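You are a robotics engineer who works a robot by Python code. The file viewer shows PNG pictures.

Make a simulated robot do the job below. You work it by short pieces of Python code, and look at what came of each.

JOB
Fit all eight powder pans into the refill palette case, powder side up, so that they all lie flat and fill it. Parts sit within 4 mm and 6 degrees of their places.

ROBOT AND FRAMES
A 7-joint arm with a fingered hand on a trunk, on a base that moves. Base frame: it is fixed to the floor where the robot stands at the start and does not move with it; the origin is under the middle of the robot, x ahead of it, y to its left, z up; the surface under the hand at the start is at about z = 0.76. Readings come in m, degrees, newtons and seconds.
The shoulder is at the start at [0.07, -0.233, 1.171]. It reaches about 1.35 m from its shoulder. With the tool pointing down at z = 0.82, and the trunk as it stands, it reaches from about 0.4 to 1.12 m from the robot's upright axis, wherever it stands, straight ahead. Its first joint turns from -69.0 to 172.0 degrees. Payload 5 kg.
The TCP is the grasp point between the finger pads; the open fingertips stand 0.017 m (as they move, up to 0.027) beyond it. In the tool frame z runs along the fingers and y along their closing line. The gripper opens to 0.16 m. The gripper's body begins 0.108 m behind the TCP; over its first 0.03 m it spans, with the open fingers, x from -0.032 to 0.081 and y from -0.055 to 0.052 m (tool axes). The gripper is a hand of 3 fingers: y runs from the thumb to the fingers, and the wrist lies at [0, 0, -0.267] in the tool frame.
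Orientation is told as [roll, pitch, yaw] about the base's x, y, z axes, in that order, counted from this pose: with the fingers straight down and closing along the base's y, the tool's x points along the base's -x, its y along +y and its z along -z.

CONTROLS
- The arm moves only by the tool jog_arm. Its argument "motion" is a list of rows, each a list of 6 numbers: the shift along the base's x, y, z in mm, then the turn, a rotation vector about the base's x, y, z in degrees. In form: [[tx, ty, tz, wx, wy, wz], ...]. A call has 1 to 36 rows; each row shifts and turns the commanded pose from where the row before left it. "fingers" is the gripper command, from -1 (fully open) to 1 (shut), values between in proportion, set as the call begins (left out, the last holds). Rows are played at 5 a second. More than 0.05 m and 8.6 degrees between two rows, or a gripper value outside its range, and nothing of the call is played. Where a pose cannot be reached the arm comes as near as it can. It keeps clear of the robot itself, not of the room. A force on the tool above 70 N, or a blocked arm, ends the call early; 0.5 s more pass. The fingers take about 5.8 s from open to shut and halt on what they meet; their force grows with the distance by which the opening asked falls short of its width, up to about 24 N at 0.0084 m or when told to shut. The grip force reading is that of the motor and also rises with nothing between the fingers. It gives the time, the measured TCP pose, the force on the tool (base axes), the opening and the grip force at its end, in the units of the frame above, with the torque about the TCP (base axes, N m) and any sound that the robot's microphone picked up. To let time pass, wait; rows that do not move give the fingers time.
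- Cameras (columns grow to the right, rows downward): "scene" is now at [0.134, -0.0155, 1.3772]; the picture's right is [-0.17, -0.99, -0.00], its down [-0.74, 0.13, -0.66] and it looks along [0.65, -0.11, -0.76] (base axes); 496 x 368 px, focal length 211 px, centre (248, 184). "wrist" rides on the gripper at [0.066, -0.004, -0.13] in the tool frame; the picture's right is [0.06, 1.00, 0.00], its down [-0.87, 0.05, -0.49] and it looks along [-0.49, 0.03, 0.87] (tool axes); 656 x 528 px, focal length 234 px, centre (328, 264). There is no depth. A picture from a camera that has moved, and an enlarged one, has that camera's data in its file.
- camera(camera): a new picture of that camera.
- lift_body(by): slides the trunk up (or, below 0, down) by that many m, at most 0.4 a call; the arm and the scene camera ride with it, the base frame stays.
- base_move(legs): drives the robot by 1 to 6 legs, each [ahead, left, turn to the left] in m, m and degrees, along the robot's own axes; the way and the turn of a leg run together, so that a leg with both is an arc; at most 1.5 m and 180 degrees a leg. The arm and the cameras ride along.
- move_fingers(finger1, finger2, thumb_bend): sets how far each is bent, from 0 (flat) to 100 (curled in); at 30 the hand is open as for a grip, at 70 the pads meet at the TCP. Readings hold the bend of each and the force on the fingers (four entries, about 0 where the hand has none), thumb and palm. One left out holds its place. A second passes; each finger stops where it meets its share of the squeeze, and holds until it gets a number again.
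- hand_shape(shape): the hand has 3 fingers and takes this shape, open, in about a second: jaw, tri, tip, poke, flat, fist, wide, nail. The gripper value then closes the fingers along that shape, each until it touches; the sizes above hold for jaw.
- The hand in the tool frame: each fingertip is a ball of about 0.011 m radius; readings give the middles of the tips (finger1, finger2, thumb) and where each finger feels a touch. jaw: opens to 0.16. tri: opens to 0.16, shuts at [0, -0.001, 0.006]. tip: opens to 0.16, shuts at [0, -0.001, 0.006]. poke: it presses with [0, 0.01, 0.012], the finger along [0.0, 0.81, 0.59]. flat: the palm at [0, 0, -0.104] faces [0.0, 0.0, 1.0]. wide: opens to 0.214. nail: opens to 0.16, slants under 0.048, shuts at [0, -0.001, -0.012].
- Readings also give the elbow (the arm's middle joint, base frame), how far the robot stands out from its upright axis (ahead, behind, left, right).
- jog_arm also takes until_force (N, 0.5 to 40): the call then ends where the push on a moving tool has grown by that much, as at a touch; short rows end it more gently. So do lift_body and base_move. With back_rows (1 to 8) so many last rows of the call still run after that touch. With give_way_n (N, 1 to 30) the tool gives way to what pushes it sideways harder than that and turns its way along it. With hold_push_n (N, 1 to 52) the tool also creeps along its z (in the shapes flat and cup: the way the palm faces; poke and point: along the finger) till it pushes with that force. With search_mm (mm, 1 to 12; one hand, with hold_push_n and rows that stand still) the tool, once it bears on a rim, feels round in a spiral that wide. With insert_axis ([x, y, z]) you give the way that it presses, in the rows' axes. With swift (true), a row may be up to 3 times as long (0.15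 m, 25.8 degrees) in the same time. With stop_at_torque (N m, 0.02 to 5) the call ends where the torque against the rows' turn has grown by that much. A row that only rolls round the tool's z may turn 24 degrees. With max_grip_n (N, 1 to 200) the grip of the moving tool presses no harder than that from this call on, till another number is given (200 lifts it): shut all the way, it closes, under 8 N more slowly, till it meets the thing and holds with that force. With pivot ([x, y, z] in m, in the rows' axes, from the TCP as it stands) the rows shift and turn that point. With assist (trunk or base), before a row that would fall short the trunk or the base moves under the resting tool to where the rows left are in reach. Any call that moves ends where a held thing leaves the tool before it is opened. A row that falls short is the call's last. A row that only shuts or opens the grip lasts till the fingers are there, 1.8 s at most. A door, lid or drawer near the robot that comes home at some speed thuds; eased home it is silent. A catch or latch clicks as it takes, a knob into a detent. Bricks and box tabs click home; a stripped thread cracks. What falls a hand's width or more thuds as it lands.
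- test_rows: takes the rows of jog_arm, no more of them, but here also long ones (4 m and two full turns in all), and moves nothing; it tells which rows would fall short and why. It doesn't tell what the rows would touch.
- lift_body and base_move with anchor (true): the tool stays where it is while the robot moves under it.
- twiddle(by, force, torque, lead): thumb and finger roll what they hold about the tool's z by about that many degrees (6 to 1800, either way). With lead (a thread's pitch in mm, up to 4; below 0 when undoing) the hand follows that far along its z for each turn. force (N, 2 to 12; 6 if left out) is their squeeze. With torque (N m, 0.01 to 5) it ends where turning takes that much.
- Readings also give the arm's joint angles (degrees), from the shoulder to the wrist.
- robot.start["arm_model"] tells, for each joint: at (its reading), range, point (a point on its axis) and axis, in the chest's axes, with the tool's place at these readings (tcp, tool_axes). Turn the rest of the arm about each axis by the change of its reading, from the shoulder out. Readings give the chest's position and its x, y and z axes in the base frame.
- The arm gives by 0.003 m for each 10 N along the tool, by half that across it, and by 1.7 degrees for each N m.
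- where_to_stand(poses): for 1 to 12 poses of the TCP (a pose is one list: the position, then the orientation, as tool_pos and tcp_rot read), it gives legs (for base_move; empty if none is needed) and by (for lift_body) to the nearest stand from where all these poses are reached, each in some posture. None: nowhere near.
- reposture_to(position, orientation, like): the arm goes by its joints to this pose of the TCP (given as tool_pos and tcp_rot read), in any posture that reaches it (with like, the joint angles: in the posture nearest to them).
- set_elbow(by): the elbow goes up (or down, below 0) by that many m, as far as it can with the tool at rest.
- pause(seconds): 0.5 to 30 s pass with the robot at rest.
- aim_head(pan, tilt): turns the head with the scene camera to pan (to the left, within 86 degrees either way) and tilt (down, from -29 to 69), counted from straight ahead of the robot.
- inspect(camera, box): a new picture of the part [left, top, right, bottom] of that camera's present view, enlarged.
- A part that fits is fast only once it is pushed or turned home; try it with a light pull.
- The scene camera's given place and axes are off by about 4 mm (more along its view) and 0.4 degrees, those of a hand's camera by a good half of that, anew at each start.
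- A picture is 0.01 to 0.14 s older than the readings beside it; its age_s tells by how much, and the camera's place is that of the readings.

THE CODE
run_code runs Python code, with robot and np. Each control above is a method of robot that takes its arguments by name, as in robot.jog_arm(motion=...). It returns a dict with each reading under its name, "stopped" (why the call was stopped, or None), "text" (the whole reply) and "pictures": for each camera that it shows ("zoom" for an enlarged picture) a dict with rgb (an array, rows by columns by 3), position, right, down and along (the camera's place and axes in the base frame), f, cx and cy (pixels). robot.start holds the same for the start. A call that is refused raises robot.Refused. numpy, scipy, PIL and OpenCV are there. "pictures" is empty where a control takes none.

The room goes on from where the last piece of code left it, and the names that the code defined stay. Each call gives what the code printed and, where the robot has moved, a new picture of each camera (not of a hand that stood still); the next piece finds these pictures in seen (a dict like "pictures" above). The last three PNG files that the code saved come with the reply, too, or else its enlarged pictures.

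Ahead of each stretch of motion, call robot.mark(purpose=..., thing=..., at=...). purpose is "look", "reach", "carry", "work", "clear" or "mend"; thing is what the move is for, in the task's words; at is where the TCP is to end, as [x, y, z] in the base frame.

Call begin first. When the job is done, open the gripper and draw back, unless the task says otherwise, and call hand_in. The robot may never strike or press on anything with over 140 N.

Request:
begin()

```text
The code runs in /workdir/runs/start0.
clock: 0.0
tool_pos: [0.6105, 0.1303, 1.0454]
tcp_rot: [0.1, 0.1, 0.0]
force: [0.1, -0.8, 0.1]
wrist_torque: [0.03, -0.01, 0.0]
width: 0.16
finger_force: 0.1
shape: jaw
bend: [30.0, 30.0, 30.0]
finger forces: [0.0, 0.0, 0.1, 0.0, 0.0, 0.0]
fingertips: [[0.0149, 0.0906, 0.007], [-0.0148, 0.09, 0.0065], [0.0, -0.0924, 0.0054]]
joint angles: [117.2, 10.5, -92.9, 107.6, -83.7, 26.0, 97.9]
elbow: [0.5703, -0.2989, 1.424]
trunk travel left (down, up): [-0.561, 0.379]
robot x, y, heading: [-0.0032, -0.0003, 0.0]
stands out: [0.666, 0.28, 0.28, 0.37]
chest position: [0.0054, -0.0021, 1.1705]
chest axes: [[1.0, 0.0, -0.0045], [0.0, 1.0, 0.0017], [0.0045, -0.0017, 1.0]]
head pan, tilt: [-9.6, 48.8]
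at 0 s; pictures: scene, wrist
```

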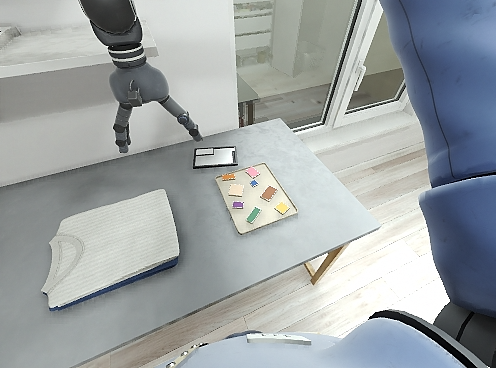

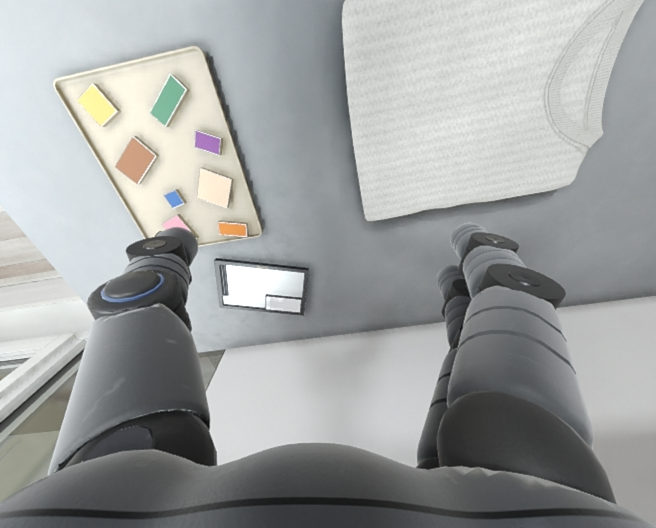

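```python
from PIL import Image
import json
print(robot.start.keys())
print(robot.start['arm_model'])
for k,p in robot.start['pictures'].items():
    print(k,{a:b for a,b in p.items() if a!='rgb'})
a=robot.inspect(camera='scene',box=[180,130,310,240])
b=robot.inspect(camera='wrist',box=[200,240,330,330])
c=robot.inspect(camera='wrist',box=[45,35,275,255])
for n,r in zip('abc',(a,b,c)):
    p=r['pictures']['zoom']; print(p['rgb'].shape,{a:b for a,b in p.items() if a!='rgb'})
    Image.fromarray(p['rgb']).save(n+'.png')
```

```text
dict_keys(['stopped', 'text', 'clock', 'tool_pos', 'tcp_rot', 'force', 'wrist_torque', 'width', 'finger_force', 'shape', 'bend', 'finger forces', 'fingertips', 'joint angles', 'elbow', 'trunk travel left (down, up)', 'robot x, y, heading', 'stands out', 'chest position', 'chest axes', 'head pan, tilt', 'pictures', 'arm_model'])
{'at': [117.24, 10.46, -92.88, 107.61, -83.7, 25.97, 97.89], 'range': [[-66.0, 170.0], [-23.0, 147.0], [-147.0, 147.0], [2.0, 144.0], [-84.0, 84.0], [-115.0, 115.0], [-172.0, 172.0]], 'point': [[0.0648, -0.1433, 0.0011], [0.0648, -0.2312, 0.0012], [0.2117, -0.2617, 0.0778], [0.5616, -0.2958, 0.2578], [0.5575, 0.1292, 0.2314], [0.599, 0.1347, 0.147], [0.5994, 0.1346, 0.092]], 'axis': [[0.0, -1.0, 0.0017], [0.4617, -0.0015, -0.8871], [0.8723, -0.1809, 0.4543], [-0.453, 0.0509, 0.8901], [0.8871, 0.1247, 0.4444], [-0.1376, 0.9905, -0.0033], [0.0076, -0.0023, -1.0]], 'slides': [False, False, False, False, False, False, False], 'tcp': [0.601, 0.1341, -0.1197], 'tool_axes': [[-1.0, -0.0003, -0.0076], [-0.0003, 1.0, -0.0023], [0.0076, -0.0023, -1.0]]}
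scene {'position': array([ 0.134 , -0.0155,  1.3772]), 'right': array([-1.665e-01, -9.860e-01, -9.000e-04]), 'down': array([-0.7446,  0.1264, -0.6555]), 'along': array([ 0.6464, -0.1085, -0.7552]), 'f': 211.1, 'cx': 248.0, 'cy': 184.0, 'age_s': 0.04}
wrist {'position': array([0.5468, 0.1272, 1.1743]), 'right': array([-0.0625,  0.998 ,  0.0023]), 'down': array([0.8693, 0.0533, 0.4914]), 'along': array([ 0.4903,  0.0328, -0.8709]), 'f': 233.5, 'cx': 328.0, 'cy': 264.0, 'age_s': 0.044}
(368, 496, 3) {'position': array([ 0.134 , -0.0155,  1.3772]), 'right': array([-1.665e-01, -9.860e-01, -9.000e-04]), 'down': array([-0.7446,  0.1264, -0.6555]), 'along': array([ 0.6464, -0.1085, -0.7552]), 'f': 706.1, 'cx': 258.0, 'cy': 180.7, 'age_s': 0.04}
(528, 656, 3) {'position': array([0.5468, 0.1272, 1.1743]), 'right': array([-0.0625,  0.998 ,  0.0023]), 'down': array([0.8693, 0.0533, 0.4914]), 'along': array([ 0.4903,  0.0328, -0.8709]), 'f': 1178.4, 'cx': 645.9, 'cy': 158.0, 'age_s': 0.044}
(528, 656, 3) {'position': array([0.5468, 0.1272, 1.1743]), 'right': array([-0.0625,  0.998 ,  0.0023]), 'down': array([0.8693, 0.0533, 0.4914]), 'along': array([ 0.4903,  0.0328, -0.8709]), 'f': 560.4, 'cx': 731.2, 'cy': 549.6, 'age_s': 0.044}
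at 0 s; pictures: a.png, b.png, c.png
```

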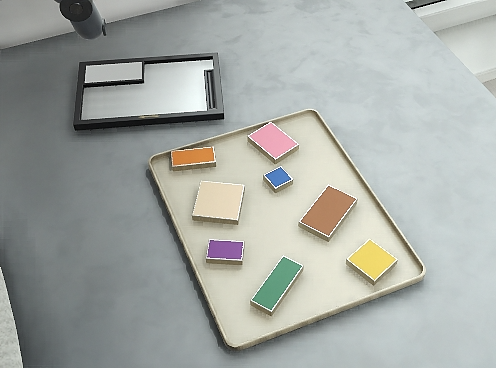

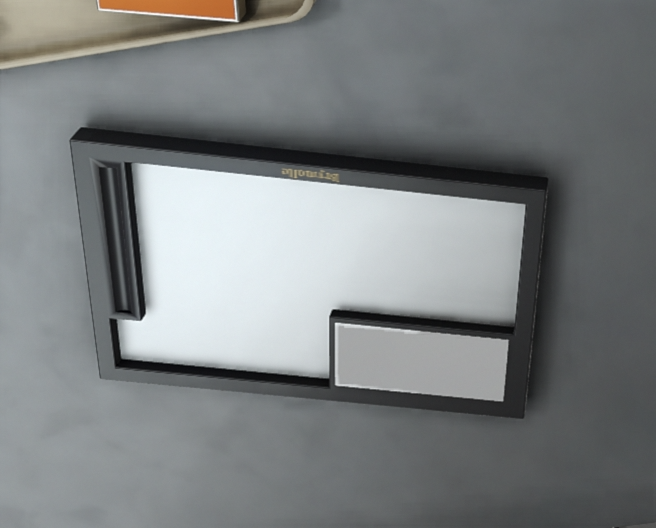

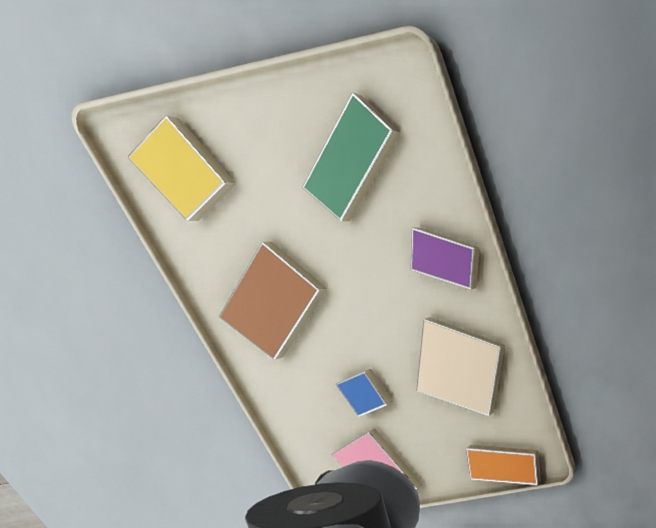

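```python
import cv2, pickle
def ray(p,u,v):
    d=np.array(p['along'])+(u-p['cx'])/p['f']*np.array(p['right'])+(v-p['cy'])/p['f']*np.array(p['down'])
    return np.array(p['position']),d/np.linalg.norm(d)
def onz(p,u,v,z):
    o,d=ray(p,u,v); return o+d*(z-o[2])/d[2]
def proj(p,X):
    X=np.atleast_2d(X)-np.array(p['position'])
    zz=X@np.array(p['along'])
    return np.stack([p['cx']+p['f']*(X@np.array(p['right']))/zz,p['cy']+p['f']*(X@np.array(p['down']))/zz],-1)
def tri(obs):
    A=np.zeros((3,3));b=np.zeros(3)
    for p,u,v in obs:
        o,d=ray(p,u,v);M=np.eye(3)-np.outer(d,d);A+=M;b+=M@o
    X=np.linalg.solve(A,b)
    return X,[np.linalg.norm(np.cross(X-ray(p,u,v)[0],ray(p,u,v)[1])) for p,u,v in obs]
def zoom(cam,box,name=None):
    p=robot.inspect(camera=cam,box=[int(x) for x in box])['pictures']['zoom']
    if name: Image.fromarray(p['rgb']).save(name)
    return p
def ortho(p,x0,x1,y0,y1,z,res=0.00025):
    # up = +x, right = -y
    xs=np.arange(x1,x0,-res);ys=np.arange(y1,y0,-res)
    X,Y=np.meshgrid(xs,ys,indexing='ij')
    uv=proj(p,np.stack([X.ravel(),Y.ravel(),np.full(X.size,z)],-1)).reshape(*X.shape,2).astype(np.float32)
    return cv2.remap(p['rgb'],uv[...,0]-0.5,uv[...,1]-0.5,cv2.INTER_CUBIC)
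W0case=b['pictures']['zoom'];W0tray=c['pictures']['zoom'];S0all=a['pictures']['zoom']
S0case=zoom('scene',[180,132,255,188])
S0t1=zoom('scene',[210,160,290,220])
S0t2=zoom('scene',[220,180,300,240])
for n,p in (('a',S0case),('b',S0t1),('c',S0t2)):
    Image.fromarray(p['rgb']).resize((992,736),Image.LANCZOS).save(n+'.png'); print(p['f'],p['cx'],p['cy'])
```

```text
1387.0 448.4 341.7
1294.5 235.7 147.2
1294.5 174.4 24.5
at 0 s; pictures: a.png, b.png, c.png
```

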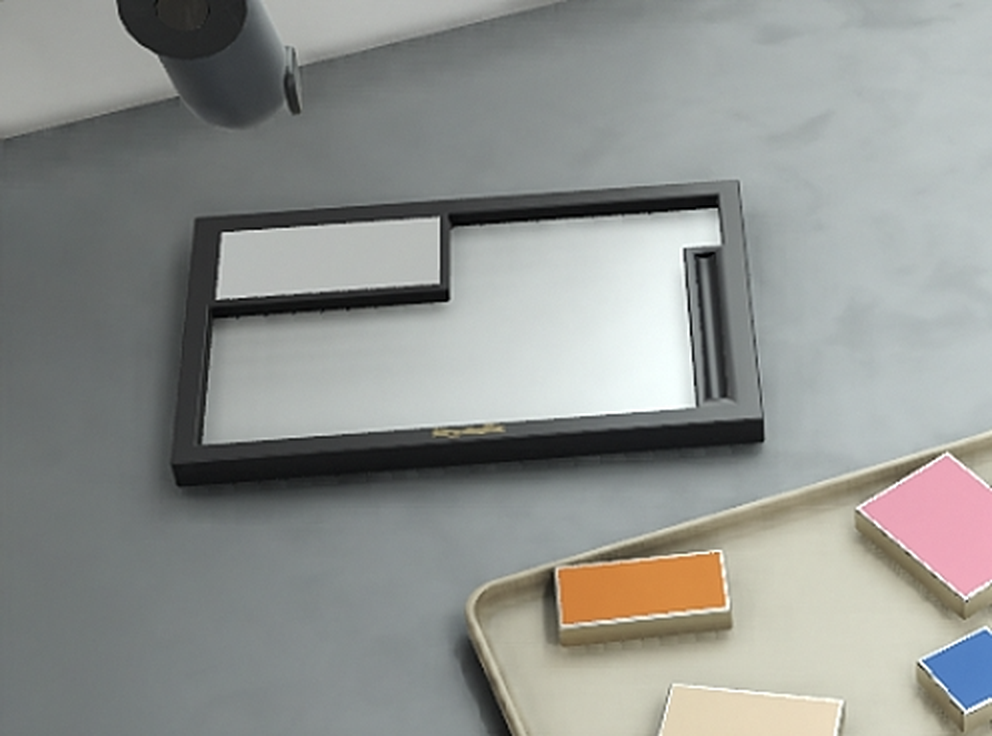

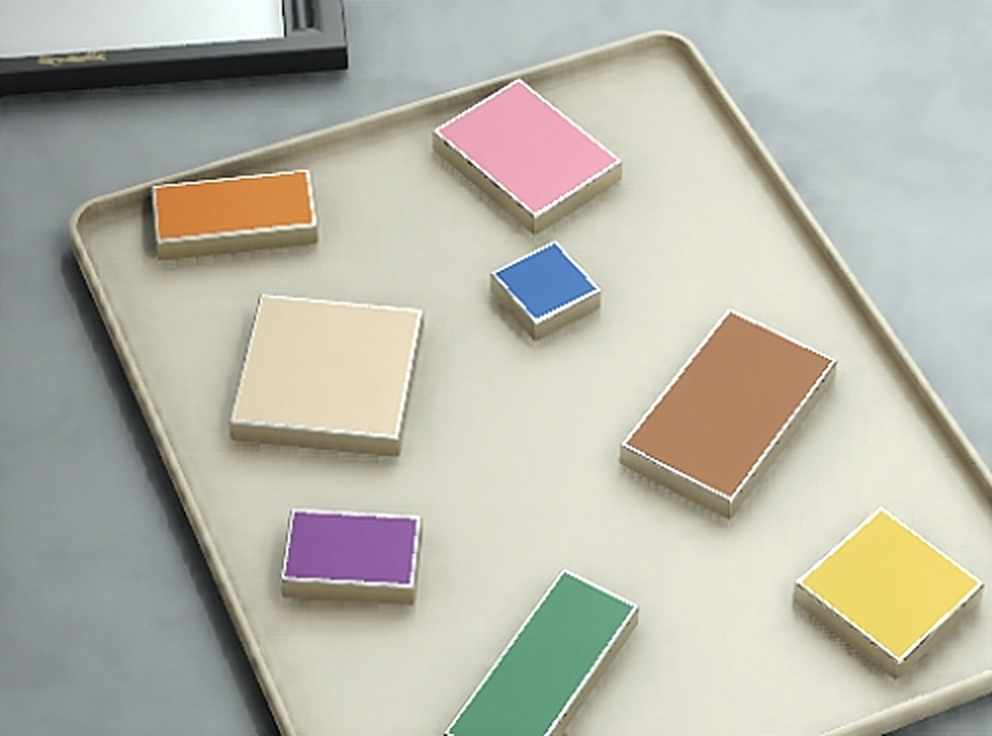

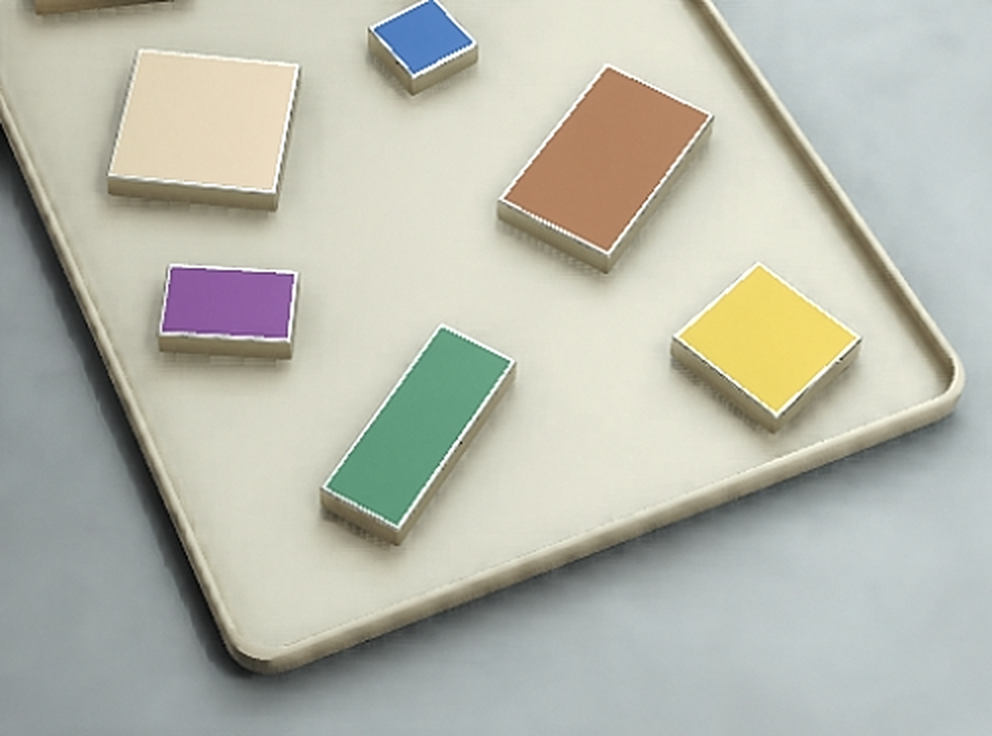

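```python
# corners of the tops in scene zooms (2x coordinates)
sc={'orange':(S0t1,[(152,184),(310,170),(317,223),(157,240)]),
'pink':(S0t1,[(519,79),(622,160),(535,216),(433,132)]),
'blue':(S0t1,[(555,241),(601,290),(536,322),(490,272)]),
'cream':(S0t1,[(262,294),(424,309),(399,438),(231,422)]),
'brown':(S0t1,[(730,309),(837,360),(732,501),(621,446)]),
'purple':(S0t1,[(292,509),(421,514),(415,587),(282,581)]),
'yellow':(S0t2,[(758,262),(862,339),(777,417),(672,338)]),
'green':(S0t2,[(443,323),(516,359),(400,530),(321,490)])}
wc={'orange':[(538,485),(470,479),(467,447),(537,452)],
'blue':[(359,416),(336,385),(365,371),(387,404)],
'cream':[(490,415),(417,390),(426,318),(501,346)],
'brown':[(275,359),(219,316),(263,242),(319,290)],
'purple':[(471,289),(411,269),(413,227),(474,248)],
'yellow':[(189,221),(128,157),(166,116),(225,183)],
'green':[(343,221),(303,187),(353,93),(392,130)]}
for k,(p,c) in sc.items():
    print(k)
    if k in wc:
        for (u,v),(a_,b_) in zip(c,wc[k]):
            X,e=tri([(p,u/2,v/2),(W0tray,a_,b_)]);print(np.round(X,4),np.round(e,4))
    P=np.array([onz(p,u/2,v/2,0.775) for u,v in c])
    print('sides',np.round(np.linalg.norm(P-np.roll(P,-1,0),axis=1)*1000,1),P.mean(0))
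for (u,v),(a_,b_) in zip([(196,217),(739,180),(763,418),(171,464)],[(525,417),(100,379),(70,140),(547,191)]):
    X,e=tri([(S0case,u/2,v/2),(W0case,a_,b_)]);print(np.round(X,4),np.round(e,4))
```

```text
orange
[ 0.7274 -0.011   0.7625] [0.0029 0.0029]
[ 0.7246 -0.0629  0.7636] [0.0033 0.0033]
[ 0.6989 -0.0614  0.7644] [0.0022 0.0022]
[ 0.7005 -0.0097  0.7633] [0.0017 0.0017]
sides [50.7 23.3 50.4 24.4] [ 0.69955273 -0.03406389  0.775     ]
pink
sides [49.7 37.6 49.5 37.5] [ 0.70928293 -0.13037683  0.775     ]
blue
[ 0.679  -0.1357  0.7649] [0.003 0.003]
[ 0.6572 -0.1465  0.764 ] [0.0033 0.0033]
[ 0.6462 -0.1234  0.7648] [0.0027 0.0027]
[ 0.6687 -0.1129  0.7654] [0.0029 0.0029]
sides [24.6 24.  24.7 24.2] [ 0.65103769 -0.12553063  0.775     ]
cream
[ 0.6735 -0.0408  0.7626] [0.0025 0.0025]
[ 0.6577 -0.0899  0.7641] [0.0026 0.0026]
[ 0.6088 -0.0745  0.7632] [0.0021 0.0021]
[ 0.6239 -0.0259  0.7627] [0.0025 0.0025]
sides [50.4 50.4 50.1 50.5] [ 0.62910882 -0.0551467   0.775     ]
brown
[ 0.6417 -0.1841  0.7646] [0.0028 0.0028]
[ 0.6152 -0.2114  0.7658] [0.0028 0.0028]
[ 0.5688 -0.1676  0.7647] [0.0027 0.0027]
[ 0.5948 -0.14    0.7644] [0.0031 0.0031]
sides [37.  63.2 37.1 63.6] [ 0.59471086 -0.17093983  0.775     ]
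purple
[ 0.5884 -0.0403  0.7632] [0.0028 0.0028]
[ 0.5787 -0.0768  0.7651] [0.0025 0.0025]
[ 0.5547 -0.0713  0.7634] [0.0024 0.0024]
[ 0.5639 -0.0345  0.7625] [0.0029 0.0029]
sides [37.1 25.3 37.5 25. ] [ 0.56131864 -0.05289048  0.775     ]
yellow
[ 0.5598 -0.2102  0.7642] [0.0028 0.0028]
[ 0.5281 -0.2321  0.765 ] [0.0029 0.0029]
[ 0.5065 -0.201   0.765 ] [0.0029 0.0029]
[ 0.5377 -0.1789  0.765 ] [0.0033 0.0033]
sides [37.6 37.1 37.3 37.6] [ 0.52383635 -0.19989755  0.775     ]
green
[ 0.5541 -0.1149  0.763 ] [0.0023 0.0023]
[ 0.5372 -0.1329  0.7651] [0.0025 0.0025]
[ 0.489  -0.0909  0.7636] [0.0027 0.0027]
[ 0.5049 -0.0721  0.7639] [0.003 0.003]
sides [23.5 63.6 24.3 64.1] [ 0.51239968 -0.09898114  0.775     ]
[0.9205 0.0976 0.7566] [0.0029 0.0029]
[ 0.9011 -0.0901  0.7645] [0.0037 0.0037]
[ 0.7807 -0.0824  0.7638] [0.0034 0.0034]
[0.799  0.1056 0.7552] [0.003 0.003]
at 0 s; pictures: none, as the robot has not moved
```

```python
dims={'orange':(4,2),'pink':(4,3),'blue':(2,2),'cream':(4,4),'brown':(5,3),'purple':(3,2),'yellow':(3,3),'green':(5,2)}
G=np.full((13,8),'.',dtype='<U2');G[0:6,5:8]='##';G[12:13,0:6]='##'
sols=[]
def solve(G,left,pl):
    e=np.argwhere(G=='.')
    if len(e)==0: sols.append((G.copy(),dict(pl)));return
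    u,v=e[0]
    for k in left:
        for w,h in {dims[k],dims[k][::-1]}:
            if u+w<=13 and v+h<=8 and (G[u:u+w,v:v+h]=='.').all():
                G[u:u+w,v:v+h]=k[:2];pl[k]=(u,v,w,h)
                solve(G,[x for x in left if x!=k],pl)
                G[u:u+w,v:v+h]='.';del pl[k]
solve(G,list(dims),{})
print(len(sols))
for g,pl in sols:
    print('\n'.join(' '.join(g[:,v]) for v in range(7,-1,-1)));print()
p=zoom('scene',[100,60,215,160]);Image.fromarray(p['rgb']).resize((992,736),Image.LANCZOS).save('a.png')
p=zoom('wrist',[100,200,230,310],'b.png')
p=zoom('wrist',[420,200,570,330],'c.png')
```

```text
1
## ## ## ## ## ## pi pi pi or or or or
## ## ## ## ## ## pi pi pi or or or or
## ## ## ## ## ## pi pi pi pu pu pu ##
br br br ye ye ye pi pi pi pu pu pu ##
br br br ye ye ye bl bl cr cr cr cr ##
br br br ye ye ye bl bl cr cr cr cr ##
br br br gr gr gr gr gr cr cr cr cr ##
br br br gr gr gr gr gr cr cr cr cr ##
at 0 s; pictures: a.png, b.png, c.png
```

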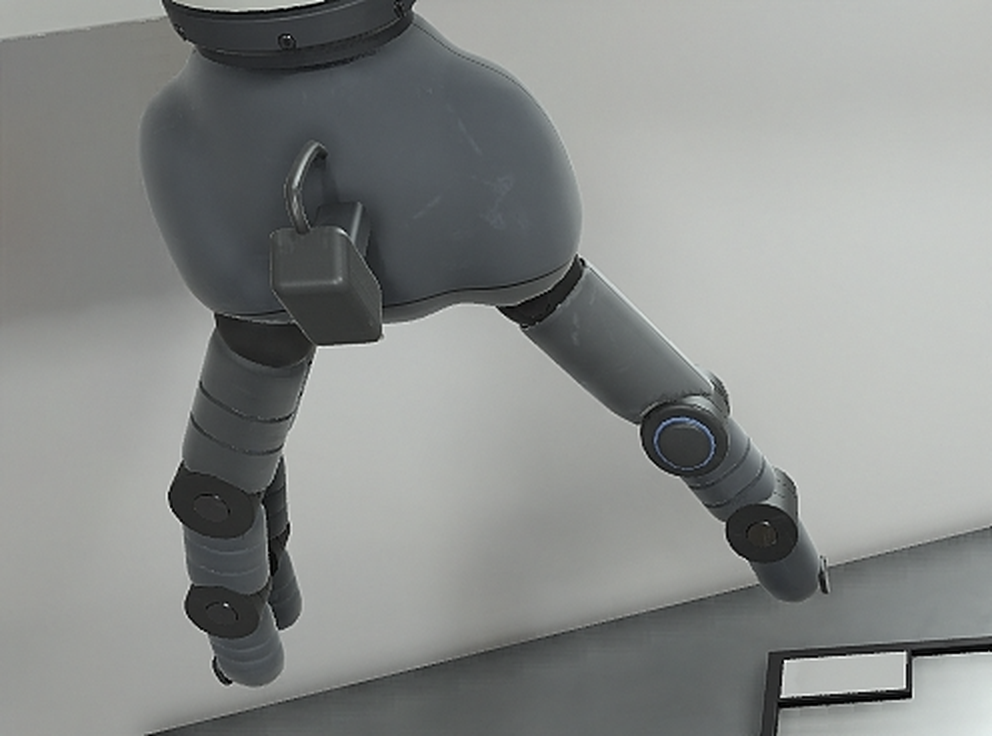

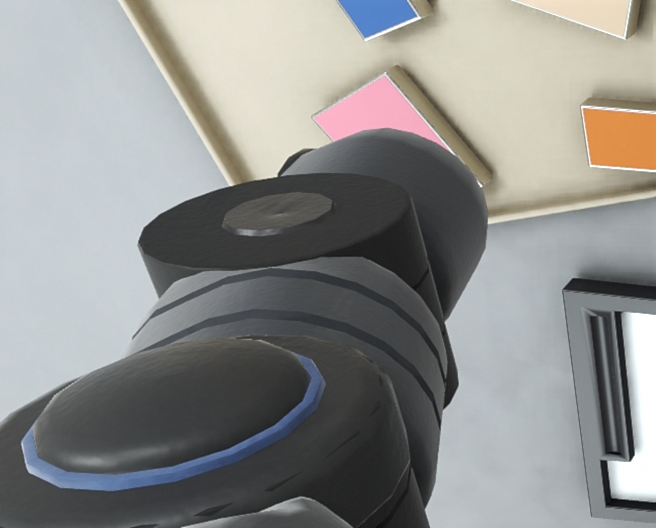

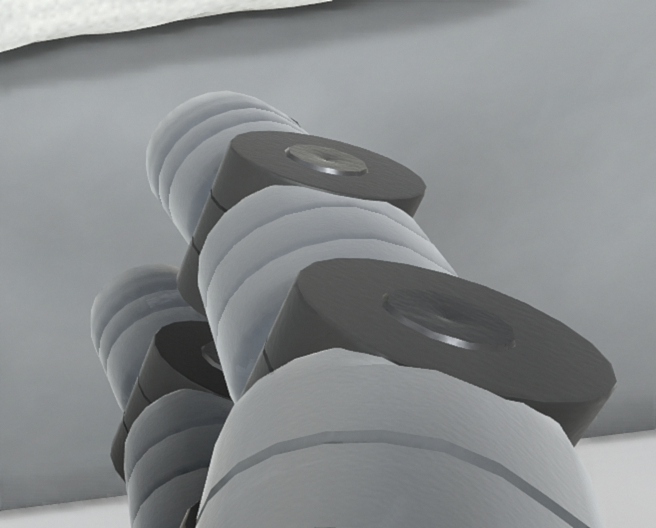

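```python
PL=sols[0][1];print(PL)
def crop(p,box,s,name=None,grid=True):
    l,t,r,b_=box
    im=cv2.resize(p['rgb'][t:b_,l:r],None,fx=s,fy=s,interpolation=cv2.INTER_CUBIC)
    im=(255*(im/255.)**0.6).astype(np.uint8)
    if name: Image.fromarray(im).save(name)
    return im
W0case=zoom('wrist',[208,242,318,330])
print(W0case['f'])
crop(W0case,(0,60,656,480),2,'a.png')
crop(S0case,(70,70,400,270),4,'b.png')
W0or=zoom('wrist',[160,165,270,253]);crop(W0or,(0,0,656,528),2,'c.png');
```

```text
{'brown': (np.int64(0), np.int64(0), 3, 5), 'green': (np.int64(3), np.int64(0), 5, 2), 'yellow': (np.int64(3), np.int64(2), 3, 3), 'blue': (np.int64(6), np.int64(2), 2, 2), 'pink': (np.int64(6), np.int64(4), 3, 4), 'cream': (np.int64(8), np.int64(0), 4, 4), 'purple': (np.int64(9), np.int64(4), 3, 2), 'orange': (np.int64(9), np.int64(6), 4, 2)}
1392.6
at 0 s; pictures: a.png, b.png, c.png
```

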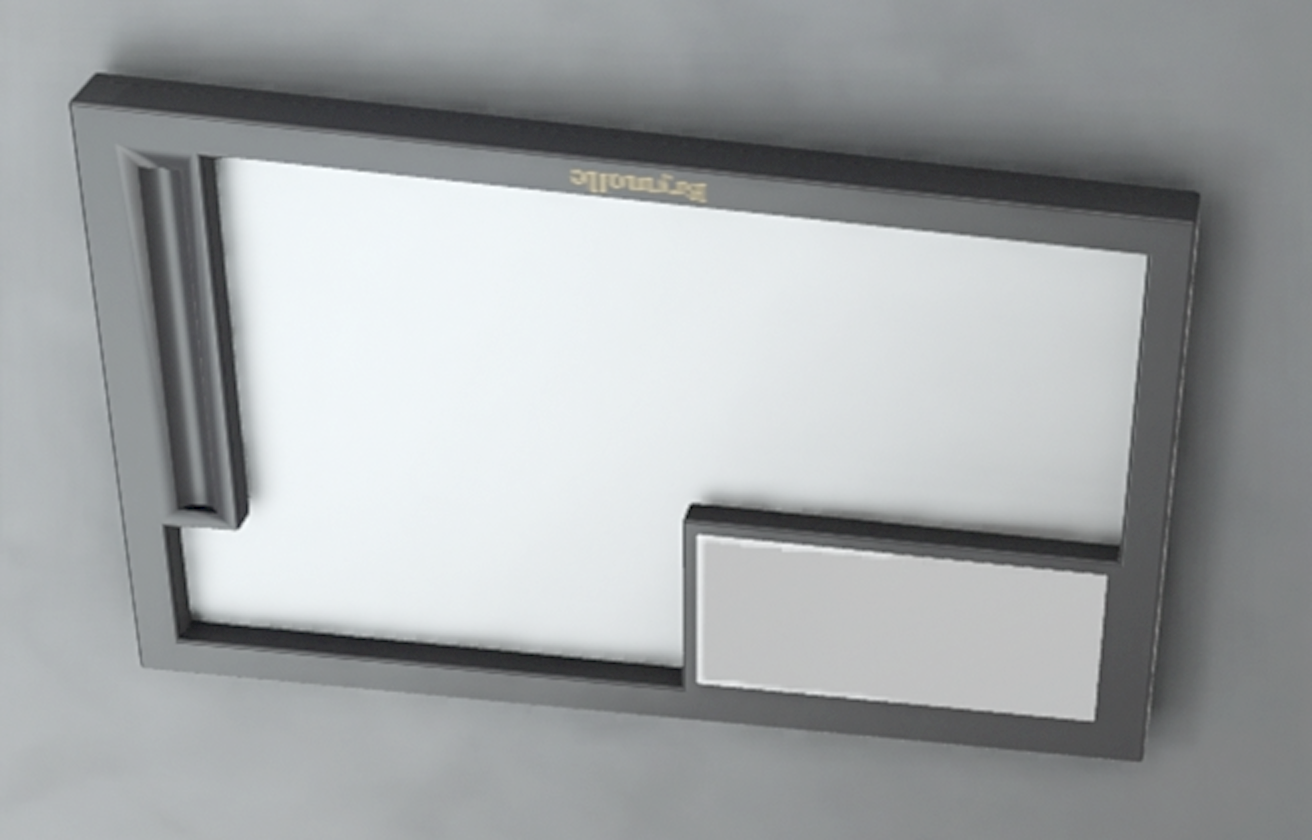

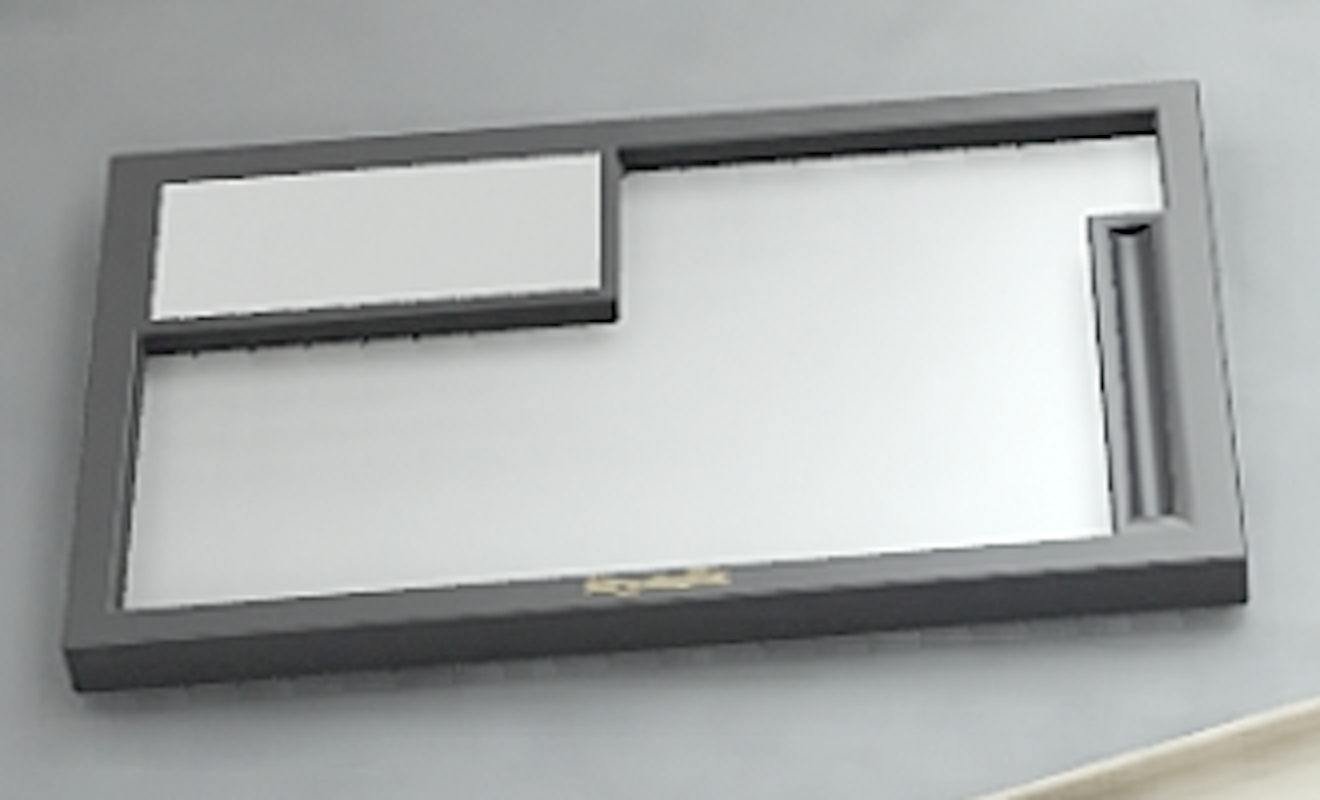

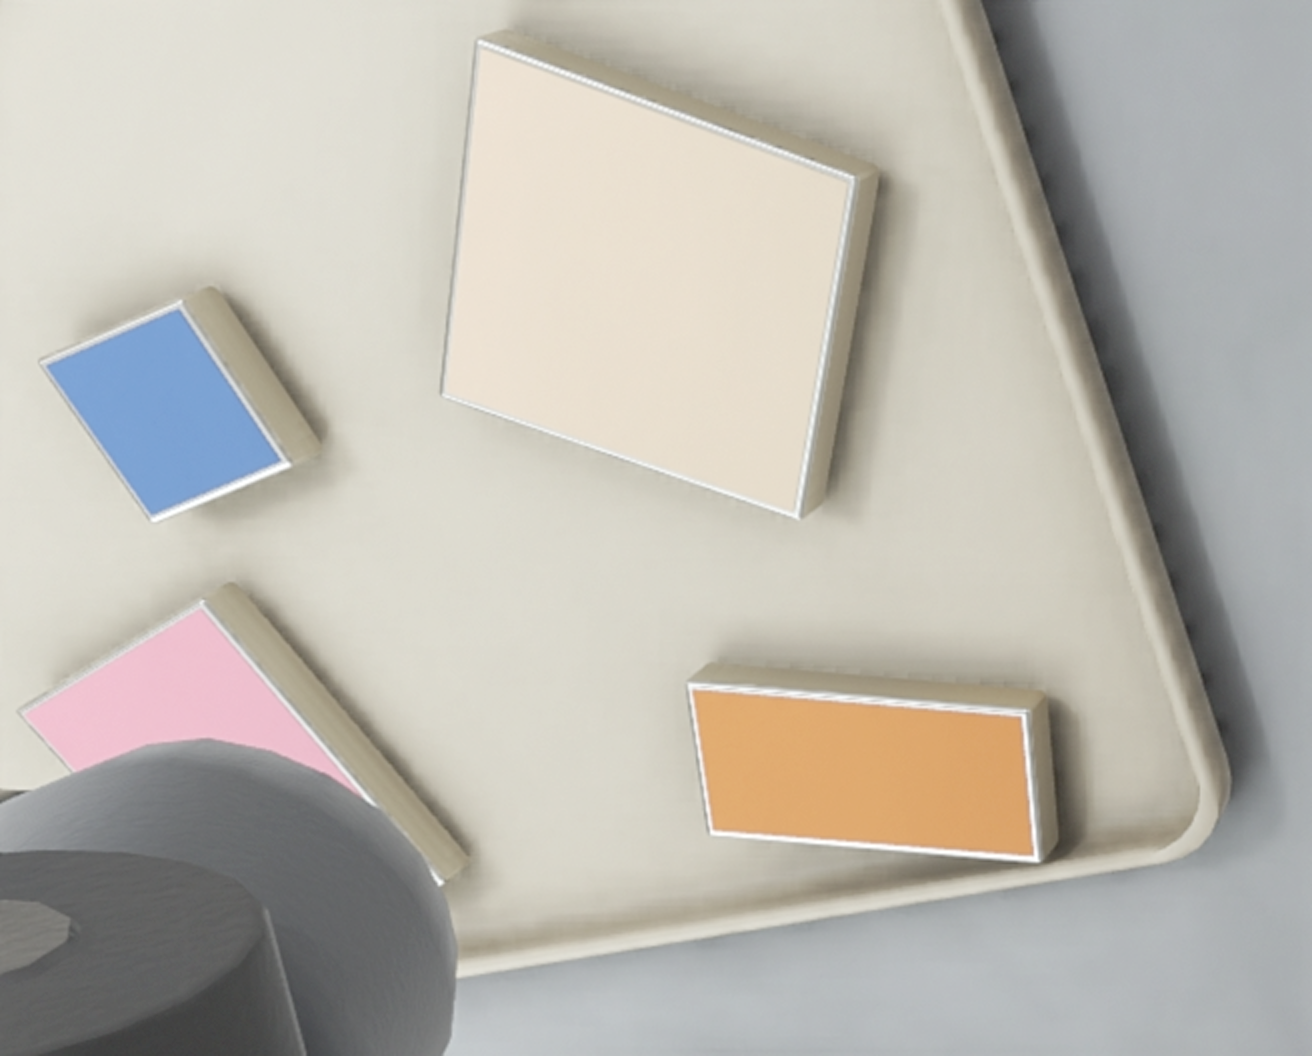

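```python
from scipy.optimize import least_squares
def height(p,top,bot,zt):
    T=onz(p,*top,zt)
    r=least_squares(lambda h:(proj(p,T-[0,0,h[0]])[0]-bot),[0.005]);return round(r.x[0]*1000,1),np.round(r.fun,1)
w=lambda u,v:(u/2,v/2+60)
s=lambda u,v:(u/4+70,v/4+70)
print('case outer',height(W0case,w(69,104),w(97,73),.77),height(S0case,s(62,648),s(75,691),.77),height(S0case,s(1246,556),s(1248,601),.77))
print('case depth',height(W0case,w(177,641),w(192,621),.77),height(W0case,w(236,529),w(249,511),.77),height(W0case,w(684,521),w(691,504),.77),height(S0case,s(617,295),s(618,322),.77),height(S0case,s(1157,108),s(1158,134),.77))
h=lambda u,v:(u/2,v/2)
print('pan',height(W0or,h(291,463),h(323,451),.772),height(W0or,h(857,177),h(881,169),.772),height(S0t1,h(399,438),h(399,456),.772),height(S0t2,h(400,530),h(400,546),.772))
for z in (0.765,0.77,0.775):
  for nm,p,f,pts in (('w',W0case,w,[(1147,254),(1119,562),(684,521),(684,689),(177,641),(163,525),(236,529),(198,155)]),('w outer',W0case,w,[(1196,222),(1141,762),(142,666),(69,104)]),('s outer',S0case,s,[(62,648),(111,157),(1198,81),(1246,556)])):
    P=np.array([onz(p,*f(*q),z) for q in pts]);d=np.roll(P,-1,0)-P
    print(z,nm,np.round(P[0],4),np.round(np.linalg.norm(d,axis=1)*1000,1),np.round(np.degrees(np.arctan2(d[:,1],d[:,0])),1))
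for k,c in wc.items():
    P=np.array([onz(W0tray,u,v,0.772) for u,v in c]);d=np.roll(P,-1,0)-P
    print(k,np.round(P.mean(0),4),np.round(np.linalg.norm(d,axis=1)*1000,1),np.round(np.degrees(np.arctan2(d[:,1],d[:,0])),1))
Image.fromarray(ortho(S0all,0.42,0.95,-0.3,0.13,0.77,0.0005)).save('a.png')
```

```text
case outer (np.float64(11.0), array([-0.1, -0.1])) (np.float64(9.5), array([-0.2,  0.1])) (np.float64(9.9), array([ 0.1, -0. ]))
case depth (np.float64(6.1), array([-1. , -0.6])) (np.float64(5.6), array([-0.7, -0.4])) (np.float64(5.1), array([-0.1, -0. ])) (np.float64(5.8), array([ 0.9, -0.1])) (np.float64(5.7), array([ 0.2, -0. ]))
pan (np.float64(8.3), array([-0.8, -1.6])) (np.float64(8.8), array([-0.8, -1.5])) (np.float64(8.7), array([ 0.4, -0. ])) (np.float64(8.3), array([-0.2, -0. ]))
0.765 w [0.8017 0.095  0.765 ] [ 67.1  79.4  39.9  94.1  27.2  13.2  79.3 160.5] [ -3.7 -93.3  -3.9 -93.6 176.4  89.5 176.2  86.5]
0.765 w outer [0.7947 0.1033 0.765 ] [122.4 188.4 121.5 188.8] [ -3.8 -93.8 176.4  86.5]
0.765 s outer [0.786  0.1059 0.765 ] [120.  186.3 119.6 186.3] [ -3.8 -93.4 176.2  86.8]
0.77 w [0.7985 0.0954 0.77  ] [ 66.3  78.4  39.4  93.   26.9  13.   78.3 158.5] [ -3.7 -93.3  -3.9 -93.6 176.4  89.5 176.2  86.5]
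0.77 w outer [0.7917 0.1036 0.77  ] [120.9 186.1 120.  186.5] [ -3.8 -93.8 176.4  86.5]
0.77 s outer [0.7807 0.105  0.77  ] [119.  184.8 118.6 184.8] [ -3.8 -93.4 176.2  86.8]
0.775 w [0.7954 0.0958 0.775 ] [ 65.5  77.5  38.9  91.8  26.6  12.8  77.3 156.5] [ -3.7 -93.3  -3.9 -93.6 176.4  89.5 176.2  86.5]
0.775 w outer [0.7886 0.1039 0.775 ] [119.4 183.8 118.5 184.2] [ -3.8 -93.8 176.4  86.5]
0.775 s outer [0.7754 0.104  0.775 ] [118.1 183.2 117.6 183.3] [ -3.8 -93.4 176.2  86.8]
orange [ 0.7111 -0.0351  0.772 ] [51.6 25.9 51.7 26.9] [-92.  175.5  89.2  -4.5]
blue [ 0.6627 -0.128   0.772 ] [23.9 25.4 24.5 24.5] [-154.3  115.8   23.6  -65.6]
cream [ 0.6403 -0.0561  0.772 ] [51.2 51.2 49.7 50.8] [-107.   161.7   72.6  -16.7]
brown [ 0.6058 -0.1735  0.772 ] [38.1 63.8 37.3 63.2] [-132.9  136.2   46.2  -43.1]
purple [ 0.5722 -0.0545  0.772 ] [37.7 24.6 37.1 24.6] [-104.5  165.1   75.5  -13.6]
yellow [ 0.5347 -0.2029  0.772 ] [38.4 37.3 37.6 36.7] [-144.3  124.8   34.8  -53.9]
green [ 0.523  -0.1008  0.772 ] [25.3 63.3 23.9 63.1] [-130.8  138.4   48.8  -40.3]
at 0 s; pictures: a.png
```

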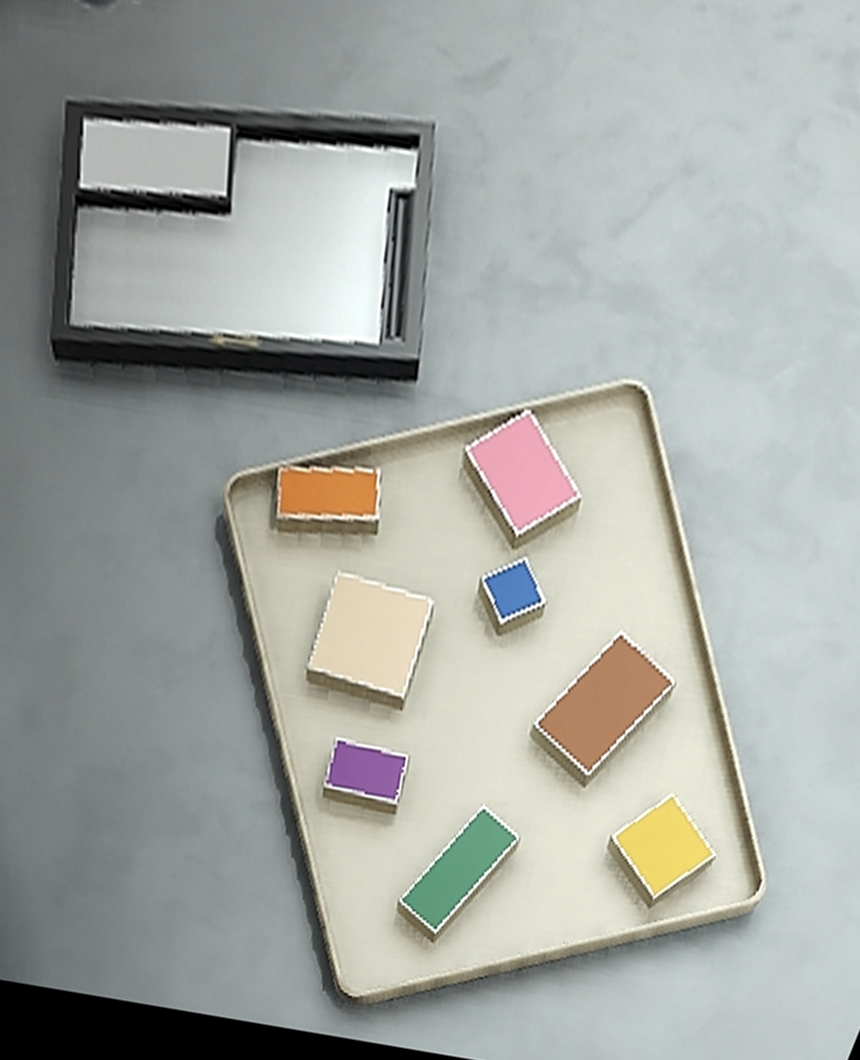

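```python
S0=robot.start['pictures']['scene'];W0=robot.start['pictures']['wrist']
A=onz(S0,0,187,.76);B=onz(S0,280,118,.76);print('table far edge',A,B)
n=np.cross(B-A,[0,0,1]);n/=np.linalg.norm(n)
for off in (0,0.1,0.2,0.25):
  for uv in ((157,55),(157,46),(0,77),(150,25)):
    o,d=ray(S0,*uv);nn=n*np.sign(n[0]);t=((A-off*nn-o)@nn)/(d@nn);print(off,uv,np.round(o+t*d,3))
poses={'blue':[.663,-.128,.785,0,0,24],'yellow':[.535,-.203,.785,0,0,35],'green':[.523,-.101,.785,0,0,49],'brown':[.606,-.173,.785,0,0,46.5],'cream':[.64,-.056,.785,0,0,73],'purple':[.572,-.054,.785,0,0,-14.5],'orange':[.711,-.035,.785,0,0,-1],'pink':[.72,-.133,.785,0,0,30],'c0':[.89,-.05,.79,0,0,-3.6],'c1':[.83,.075,.79,0,0,86.4],'c2':[.82,-.04,.79,0,0,86.4]}
p0=np.array(robot.start['tool_pos'])
for k,q in poses.items():
    r=robot.test_rows(motion=[list((np.array(q[:3])-p0)*1000)+[0,0,q[5]]]);print(k,r['text'])
print(robot.where_to_stand(poses=list(poses.values()))['text'])
```

```text
table far edge [0.80614399 0.8346802  0.76      ] [ 1.09160785 -0.34909052  0.76      ]
0 (157, 55) [0.97  0.155 1.125]
0 (157, 46) [0.972 0.147 1.15 ]
0 (0, 77) [0.868 0.578 1.123]
0 (150, 25) [0.971 0.15  1.207]
0.1 (157, 55) [0.872 0.135 1.154]
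0.1 (157, 46) [0.874 0.128 1.177]
0.1 (0, 77) [0.782 0.508 1.153]
0.1 (150, 25) [0.873 0.131 1.227]
0.2 (157, 55) [0.774 0.115 1.184]
0.2 (157, 46) [0.775 0.109 1.204]
0.2 (0, 77) [0.696 0.439 1.183]
0.2 (150, 25) [0.775 0.111 1.247]
0.25 (157, 55) [0.725 0.105 1.199]
0.25 (157, 46) [0.726 0.099 1.217]
0.25 (0, 77) [0.653 0.404 1.198]
0.25 (150, 25) [0.726 0.102 1.257]
blue every row is in reach
fingertips at the last pose, as now bent (base frame): [[0.611, -0.051, 0.778], [0.639, -0.038, 0.778], [0.699, -0.211, 0.78]]
yellow every row is in reach
fingertips at the last pose, as now bent (base frame): [[0.47, -0.137, 0.778], [0.494, -0.119, 0.778], [0.587, -0.277, 0.78]]
green every row is in reach
fingertips at the last pose, as now bent (base frame): [[0.444, -0.052, 0.778], [0.464, -0.029, 0.778], [0.591, -0.16, 0.78]]
brown every row is in reach
fingertips at the last pose, as now bent (base frame): [[0.529, -0.121, 0.778], [0.55, -0.099, 0.778], [0.672, -0.235, 0.78]]
cream every row is in reach
fingertips at the last pose, as now bent (base frame): [[0.548, -0.043, 0.778], [0.557, -0.014, 0.778], [0.727, -0.082, 0.78]]
purple every row is in reach
fingertips at the last pose, as now bent (base frame): [[0.579, 0.038, 0.778], [0.608, 0.031, 0.778], [0.548, -0.142, 0.78]]
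orange every row is in reach
fingertips at the last pose, as now bent (base frame): [[0.696, 0.057, 0.778], [0.726, 0.056, 0.778], [0.708, -0.126, 0.78]]
pink every row is in reach
fingertips at the last pose, as now bent (base frame): [[0.661, -0.061, 0.778], [0.687, -0.046, 0.778], [0.765, -0.211, 0.78]]
c0 every row is in reach
fingertips at the last pose, as now bent (base frame): [[0.879, 0.042, 0.783], [0.909, 0.04, 0.783], [0.883, -0.141, 0.785]]
c1 every row is in reach
fingertips at the last pose, as now bent (base frame): [[0.738, 0.067, 0.783], [0.74, 0.097, 0.783], [0.921, 0.071, 0.785]]
c2 every row is in reach
fingertips at the last pose, as now bent (base frame): [[0.728, -0.048, 0.783], [0.73, -0.018, 0.783], [0.911, -0.044, 0.785]]
legs: []
by: 0.0
at 0 s; pictures: scene, wrist
```

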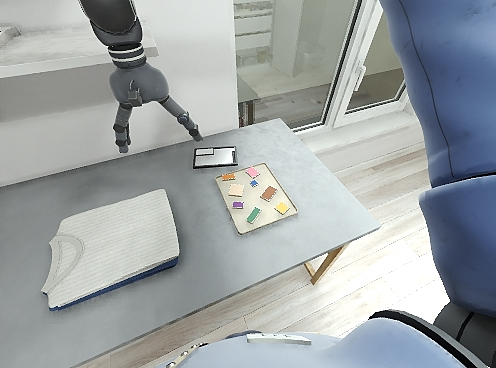

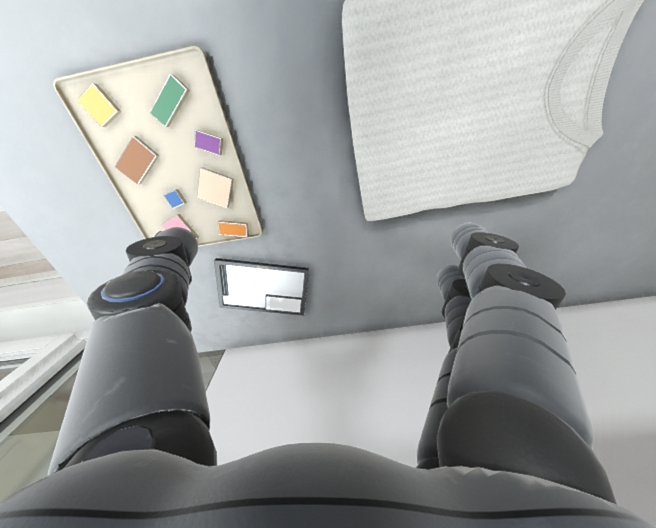

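```python
def stretch(im,lo=2,hi=99.5):
    a_,b_=np.percentile(im,[lo,hi]);return np.clip((im.astype(float)-a_)/(b_-a_)*255,0,255).astype(np.uint8)
Ssh=zoom('scene',[0,0,200,148]);Image.fromarray(stretch(Ssh['rgb'],20)).resize((1240,920),Image.LANCZOS).save('a.png')
Ssh2=zoom('scene',[110,0,210,74]);Image.fromarray(stretch(Ssh2['rgb'],35)).resize((992,736),Image.LANCZOS).save('b.png')
```

```text
at 0 s; pictures: a.png, b.png
```

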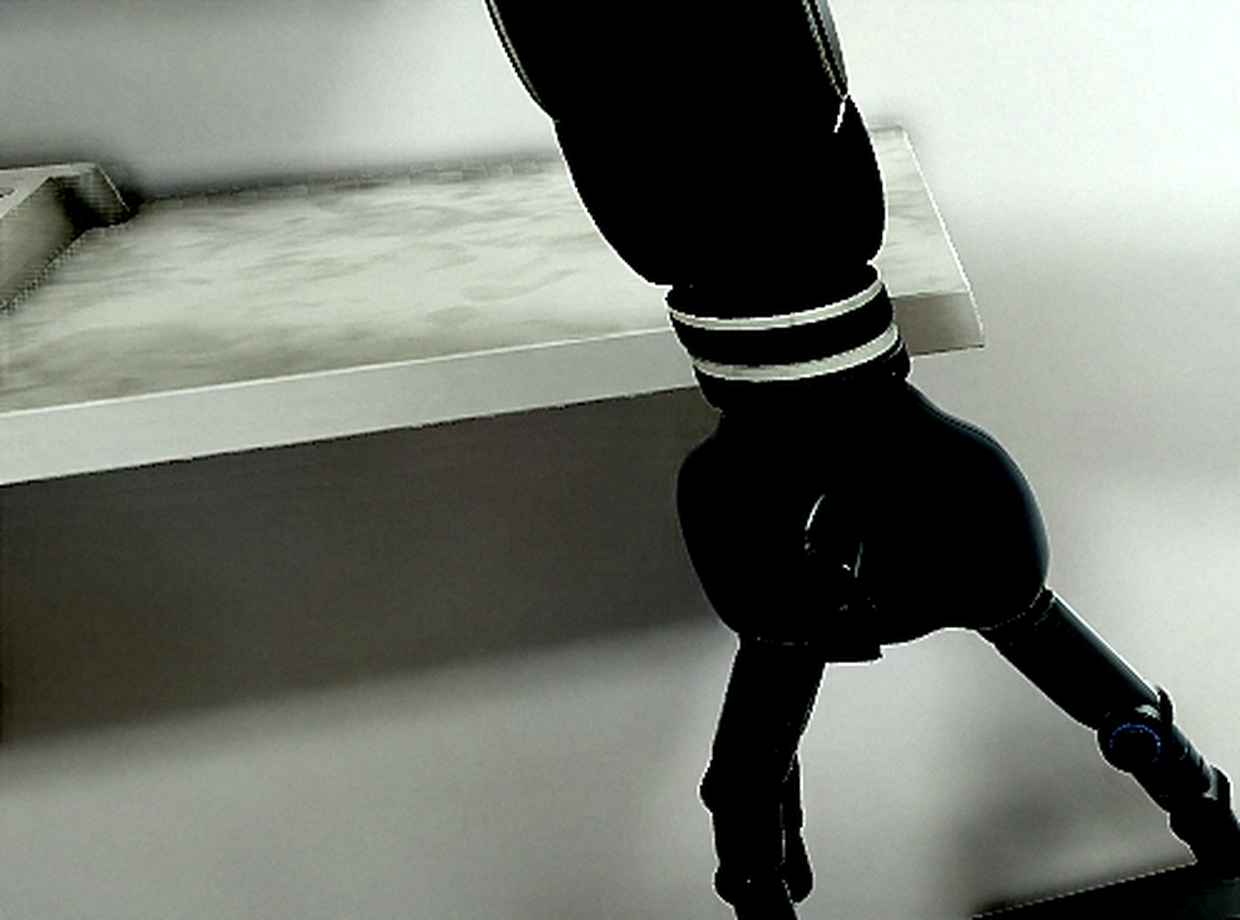

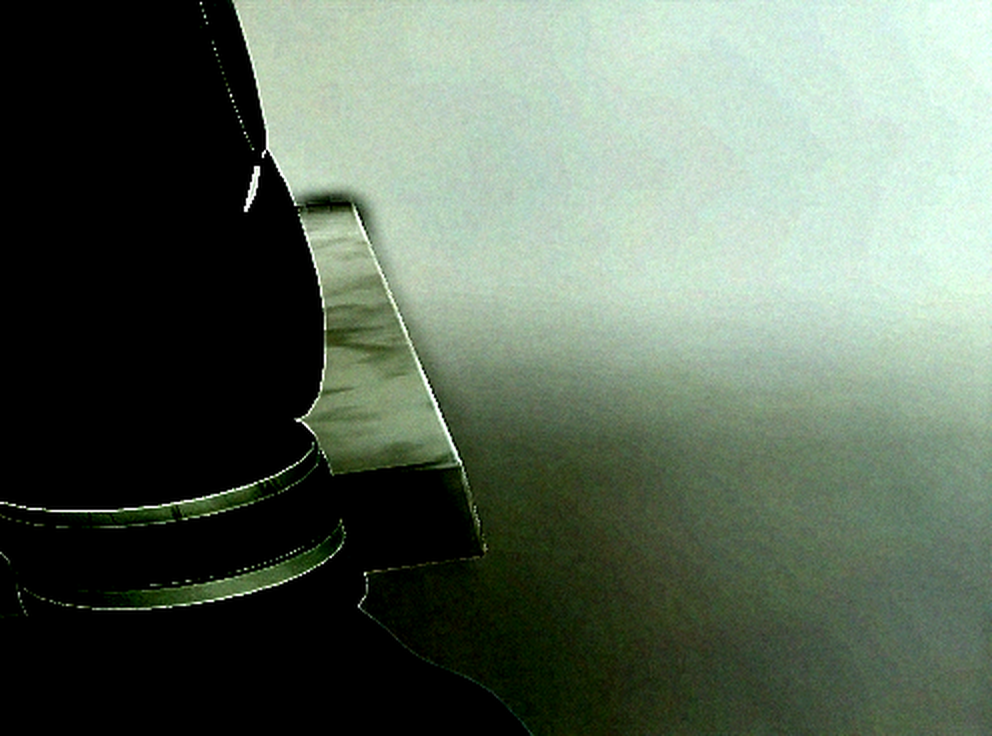

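```python
def hor(p,u,v):
    o,d=ray(p,u,v);return o[:2],d[:2]/np.linalg.norm(d[:2])
o1,d1=hor(S0,238.5,115);o2,d2=hor(W0,222,355)
t=np.linalg.solve(np.array([d1,-d2]).T,o2-o1);wc_=o1+t[0]*d1;print('wall corner',wc_, 'behind table edge',(wc_-A[:2])@nn[:2])
o,d=ray(S0,145.8,20.6);t=((wc_-o[:2])@nn[:2])/(d@nn);bk=o+t*d;print('back',bk)
fr=onz(S0,156.5,47,bk[2]);print('front',fr,onz(S0,0,66.5,bk[2]),height(S0,(156.5,47),np.array((158.6,56)),bk[2]))
Wsh=zoom('wrist',[150,300,300,420],'a.png')
Sw=zoom('scene',[200,80,300,154]);Image.fromarray(Sw['rgb']).resize((992,736),Image.LANCZOS).save('b.png')
```

```text
wall corner [ 1.09566145 -0.12850935] behind table edge 0.05565103753180666
back [1.02379248 0.16951921 1.20831525]
front [0.75016319 0.10593018 1.20831525] [0.67909028 0.40943689 1.20831525] (np.float64(19.4), array([ 0.5, -0.1]))
at 0 s; pictures: a.png, b.png
```

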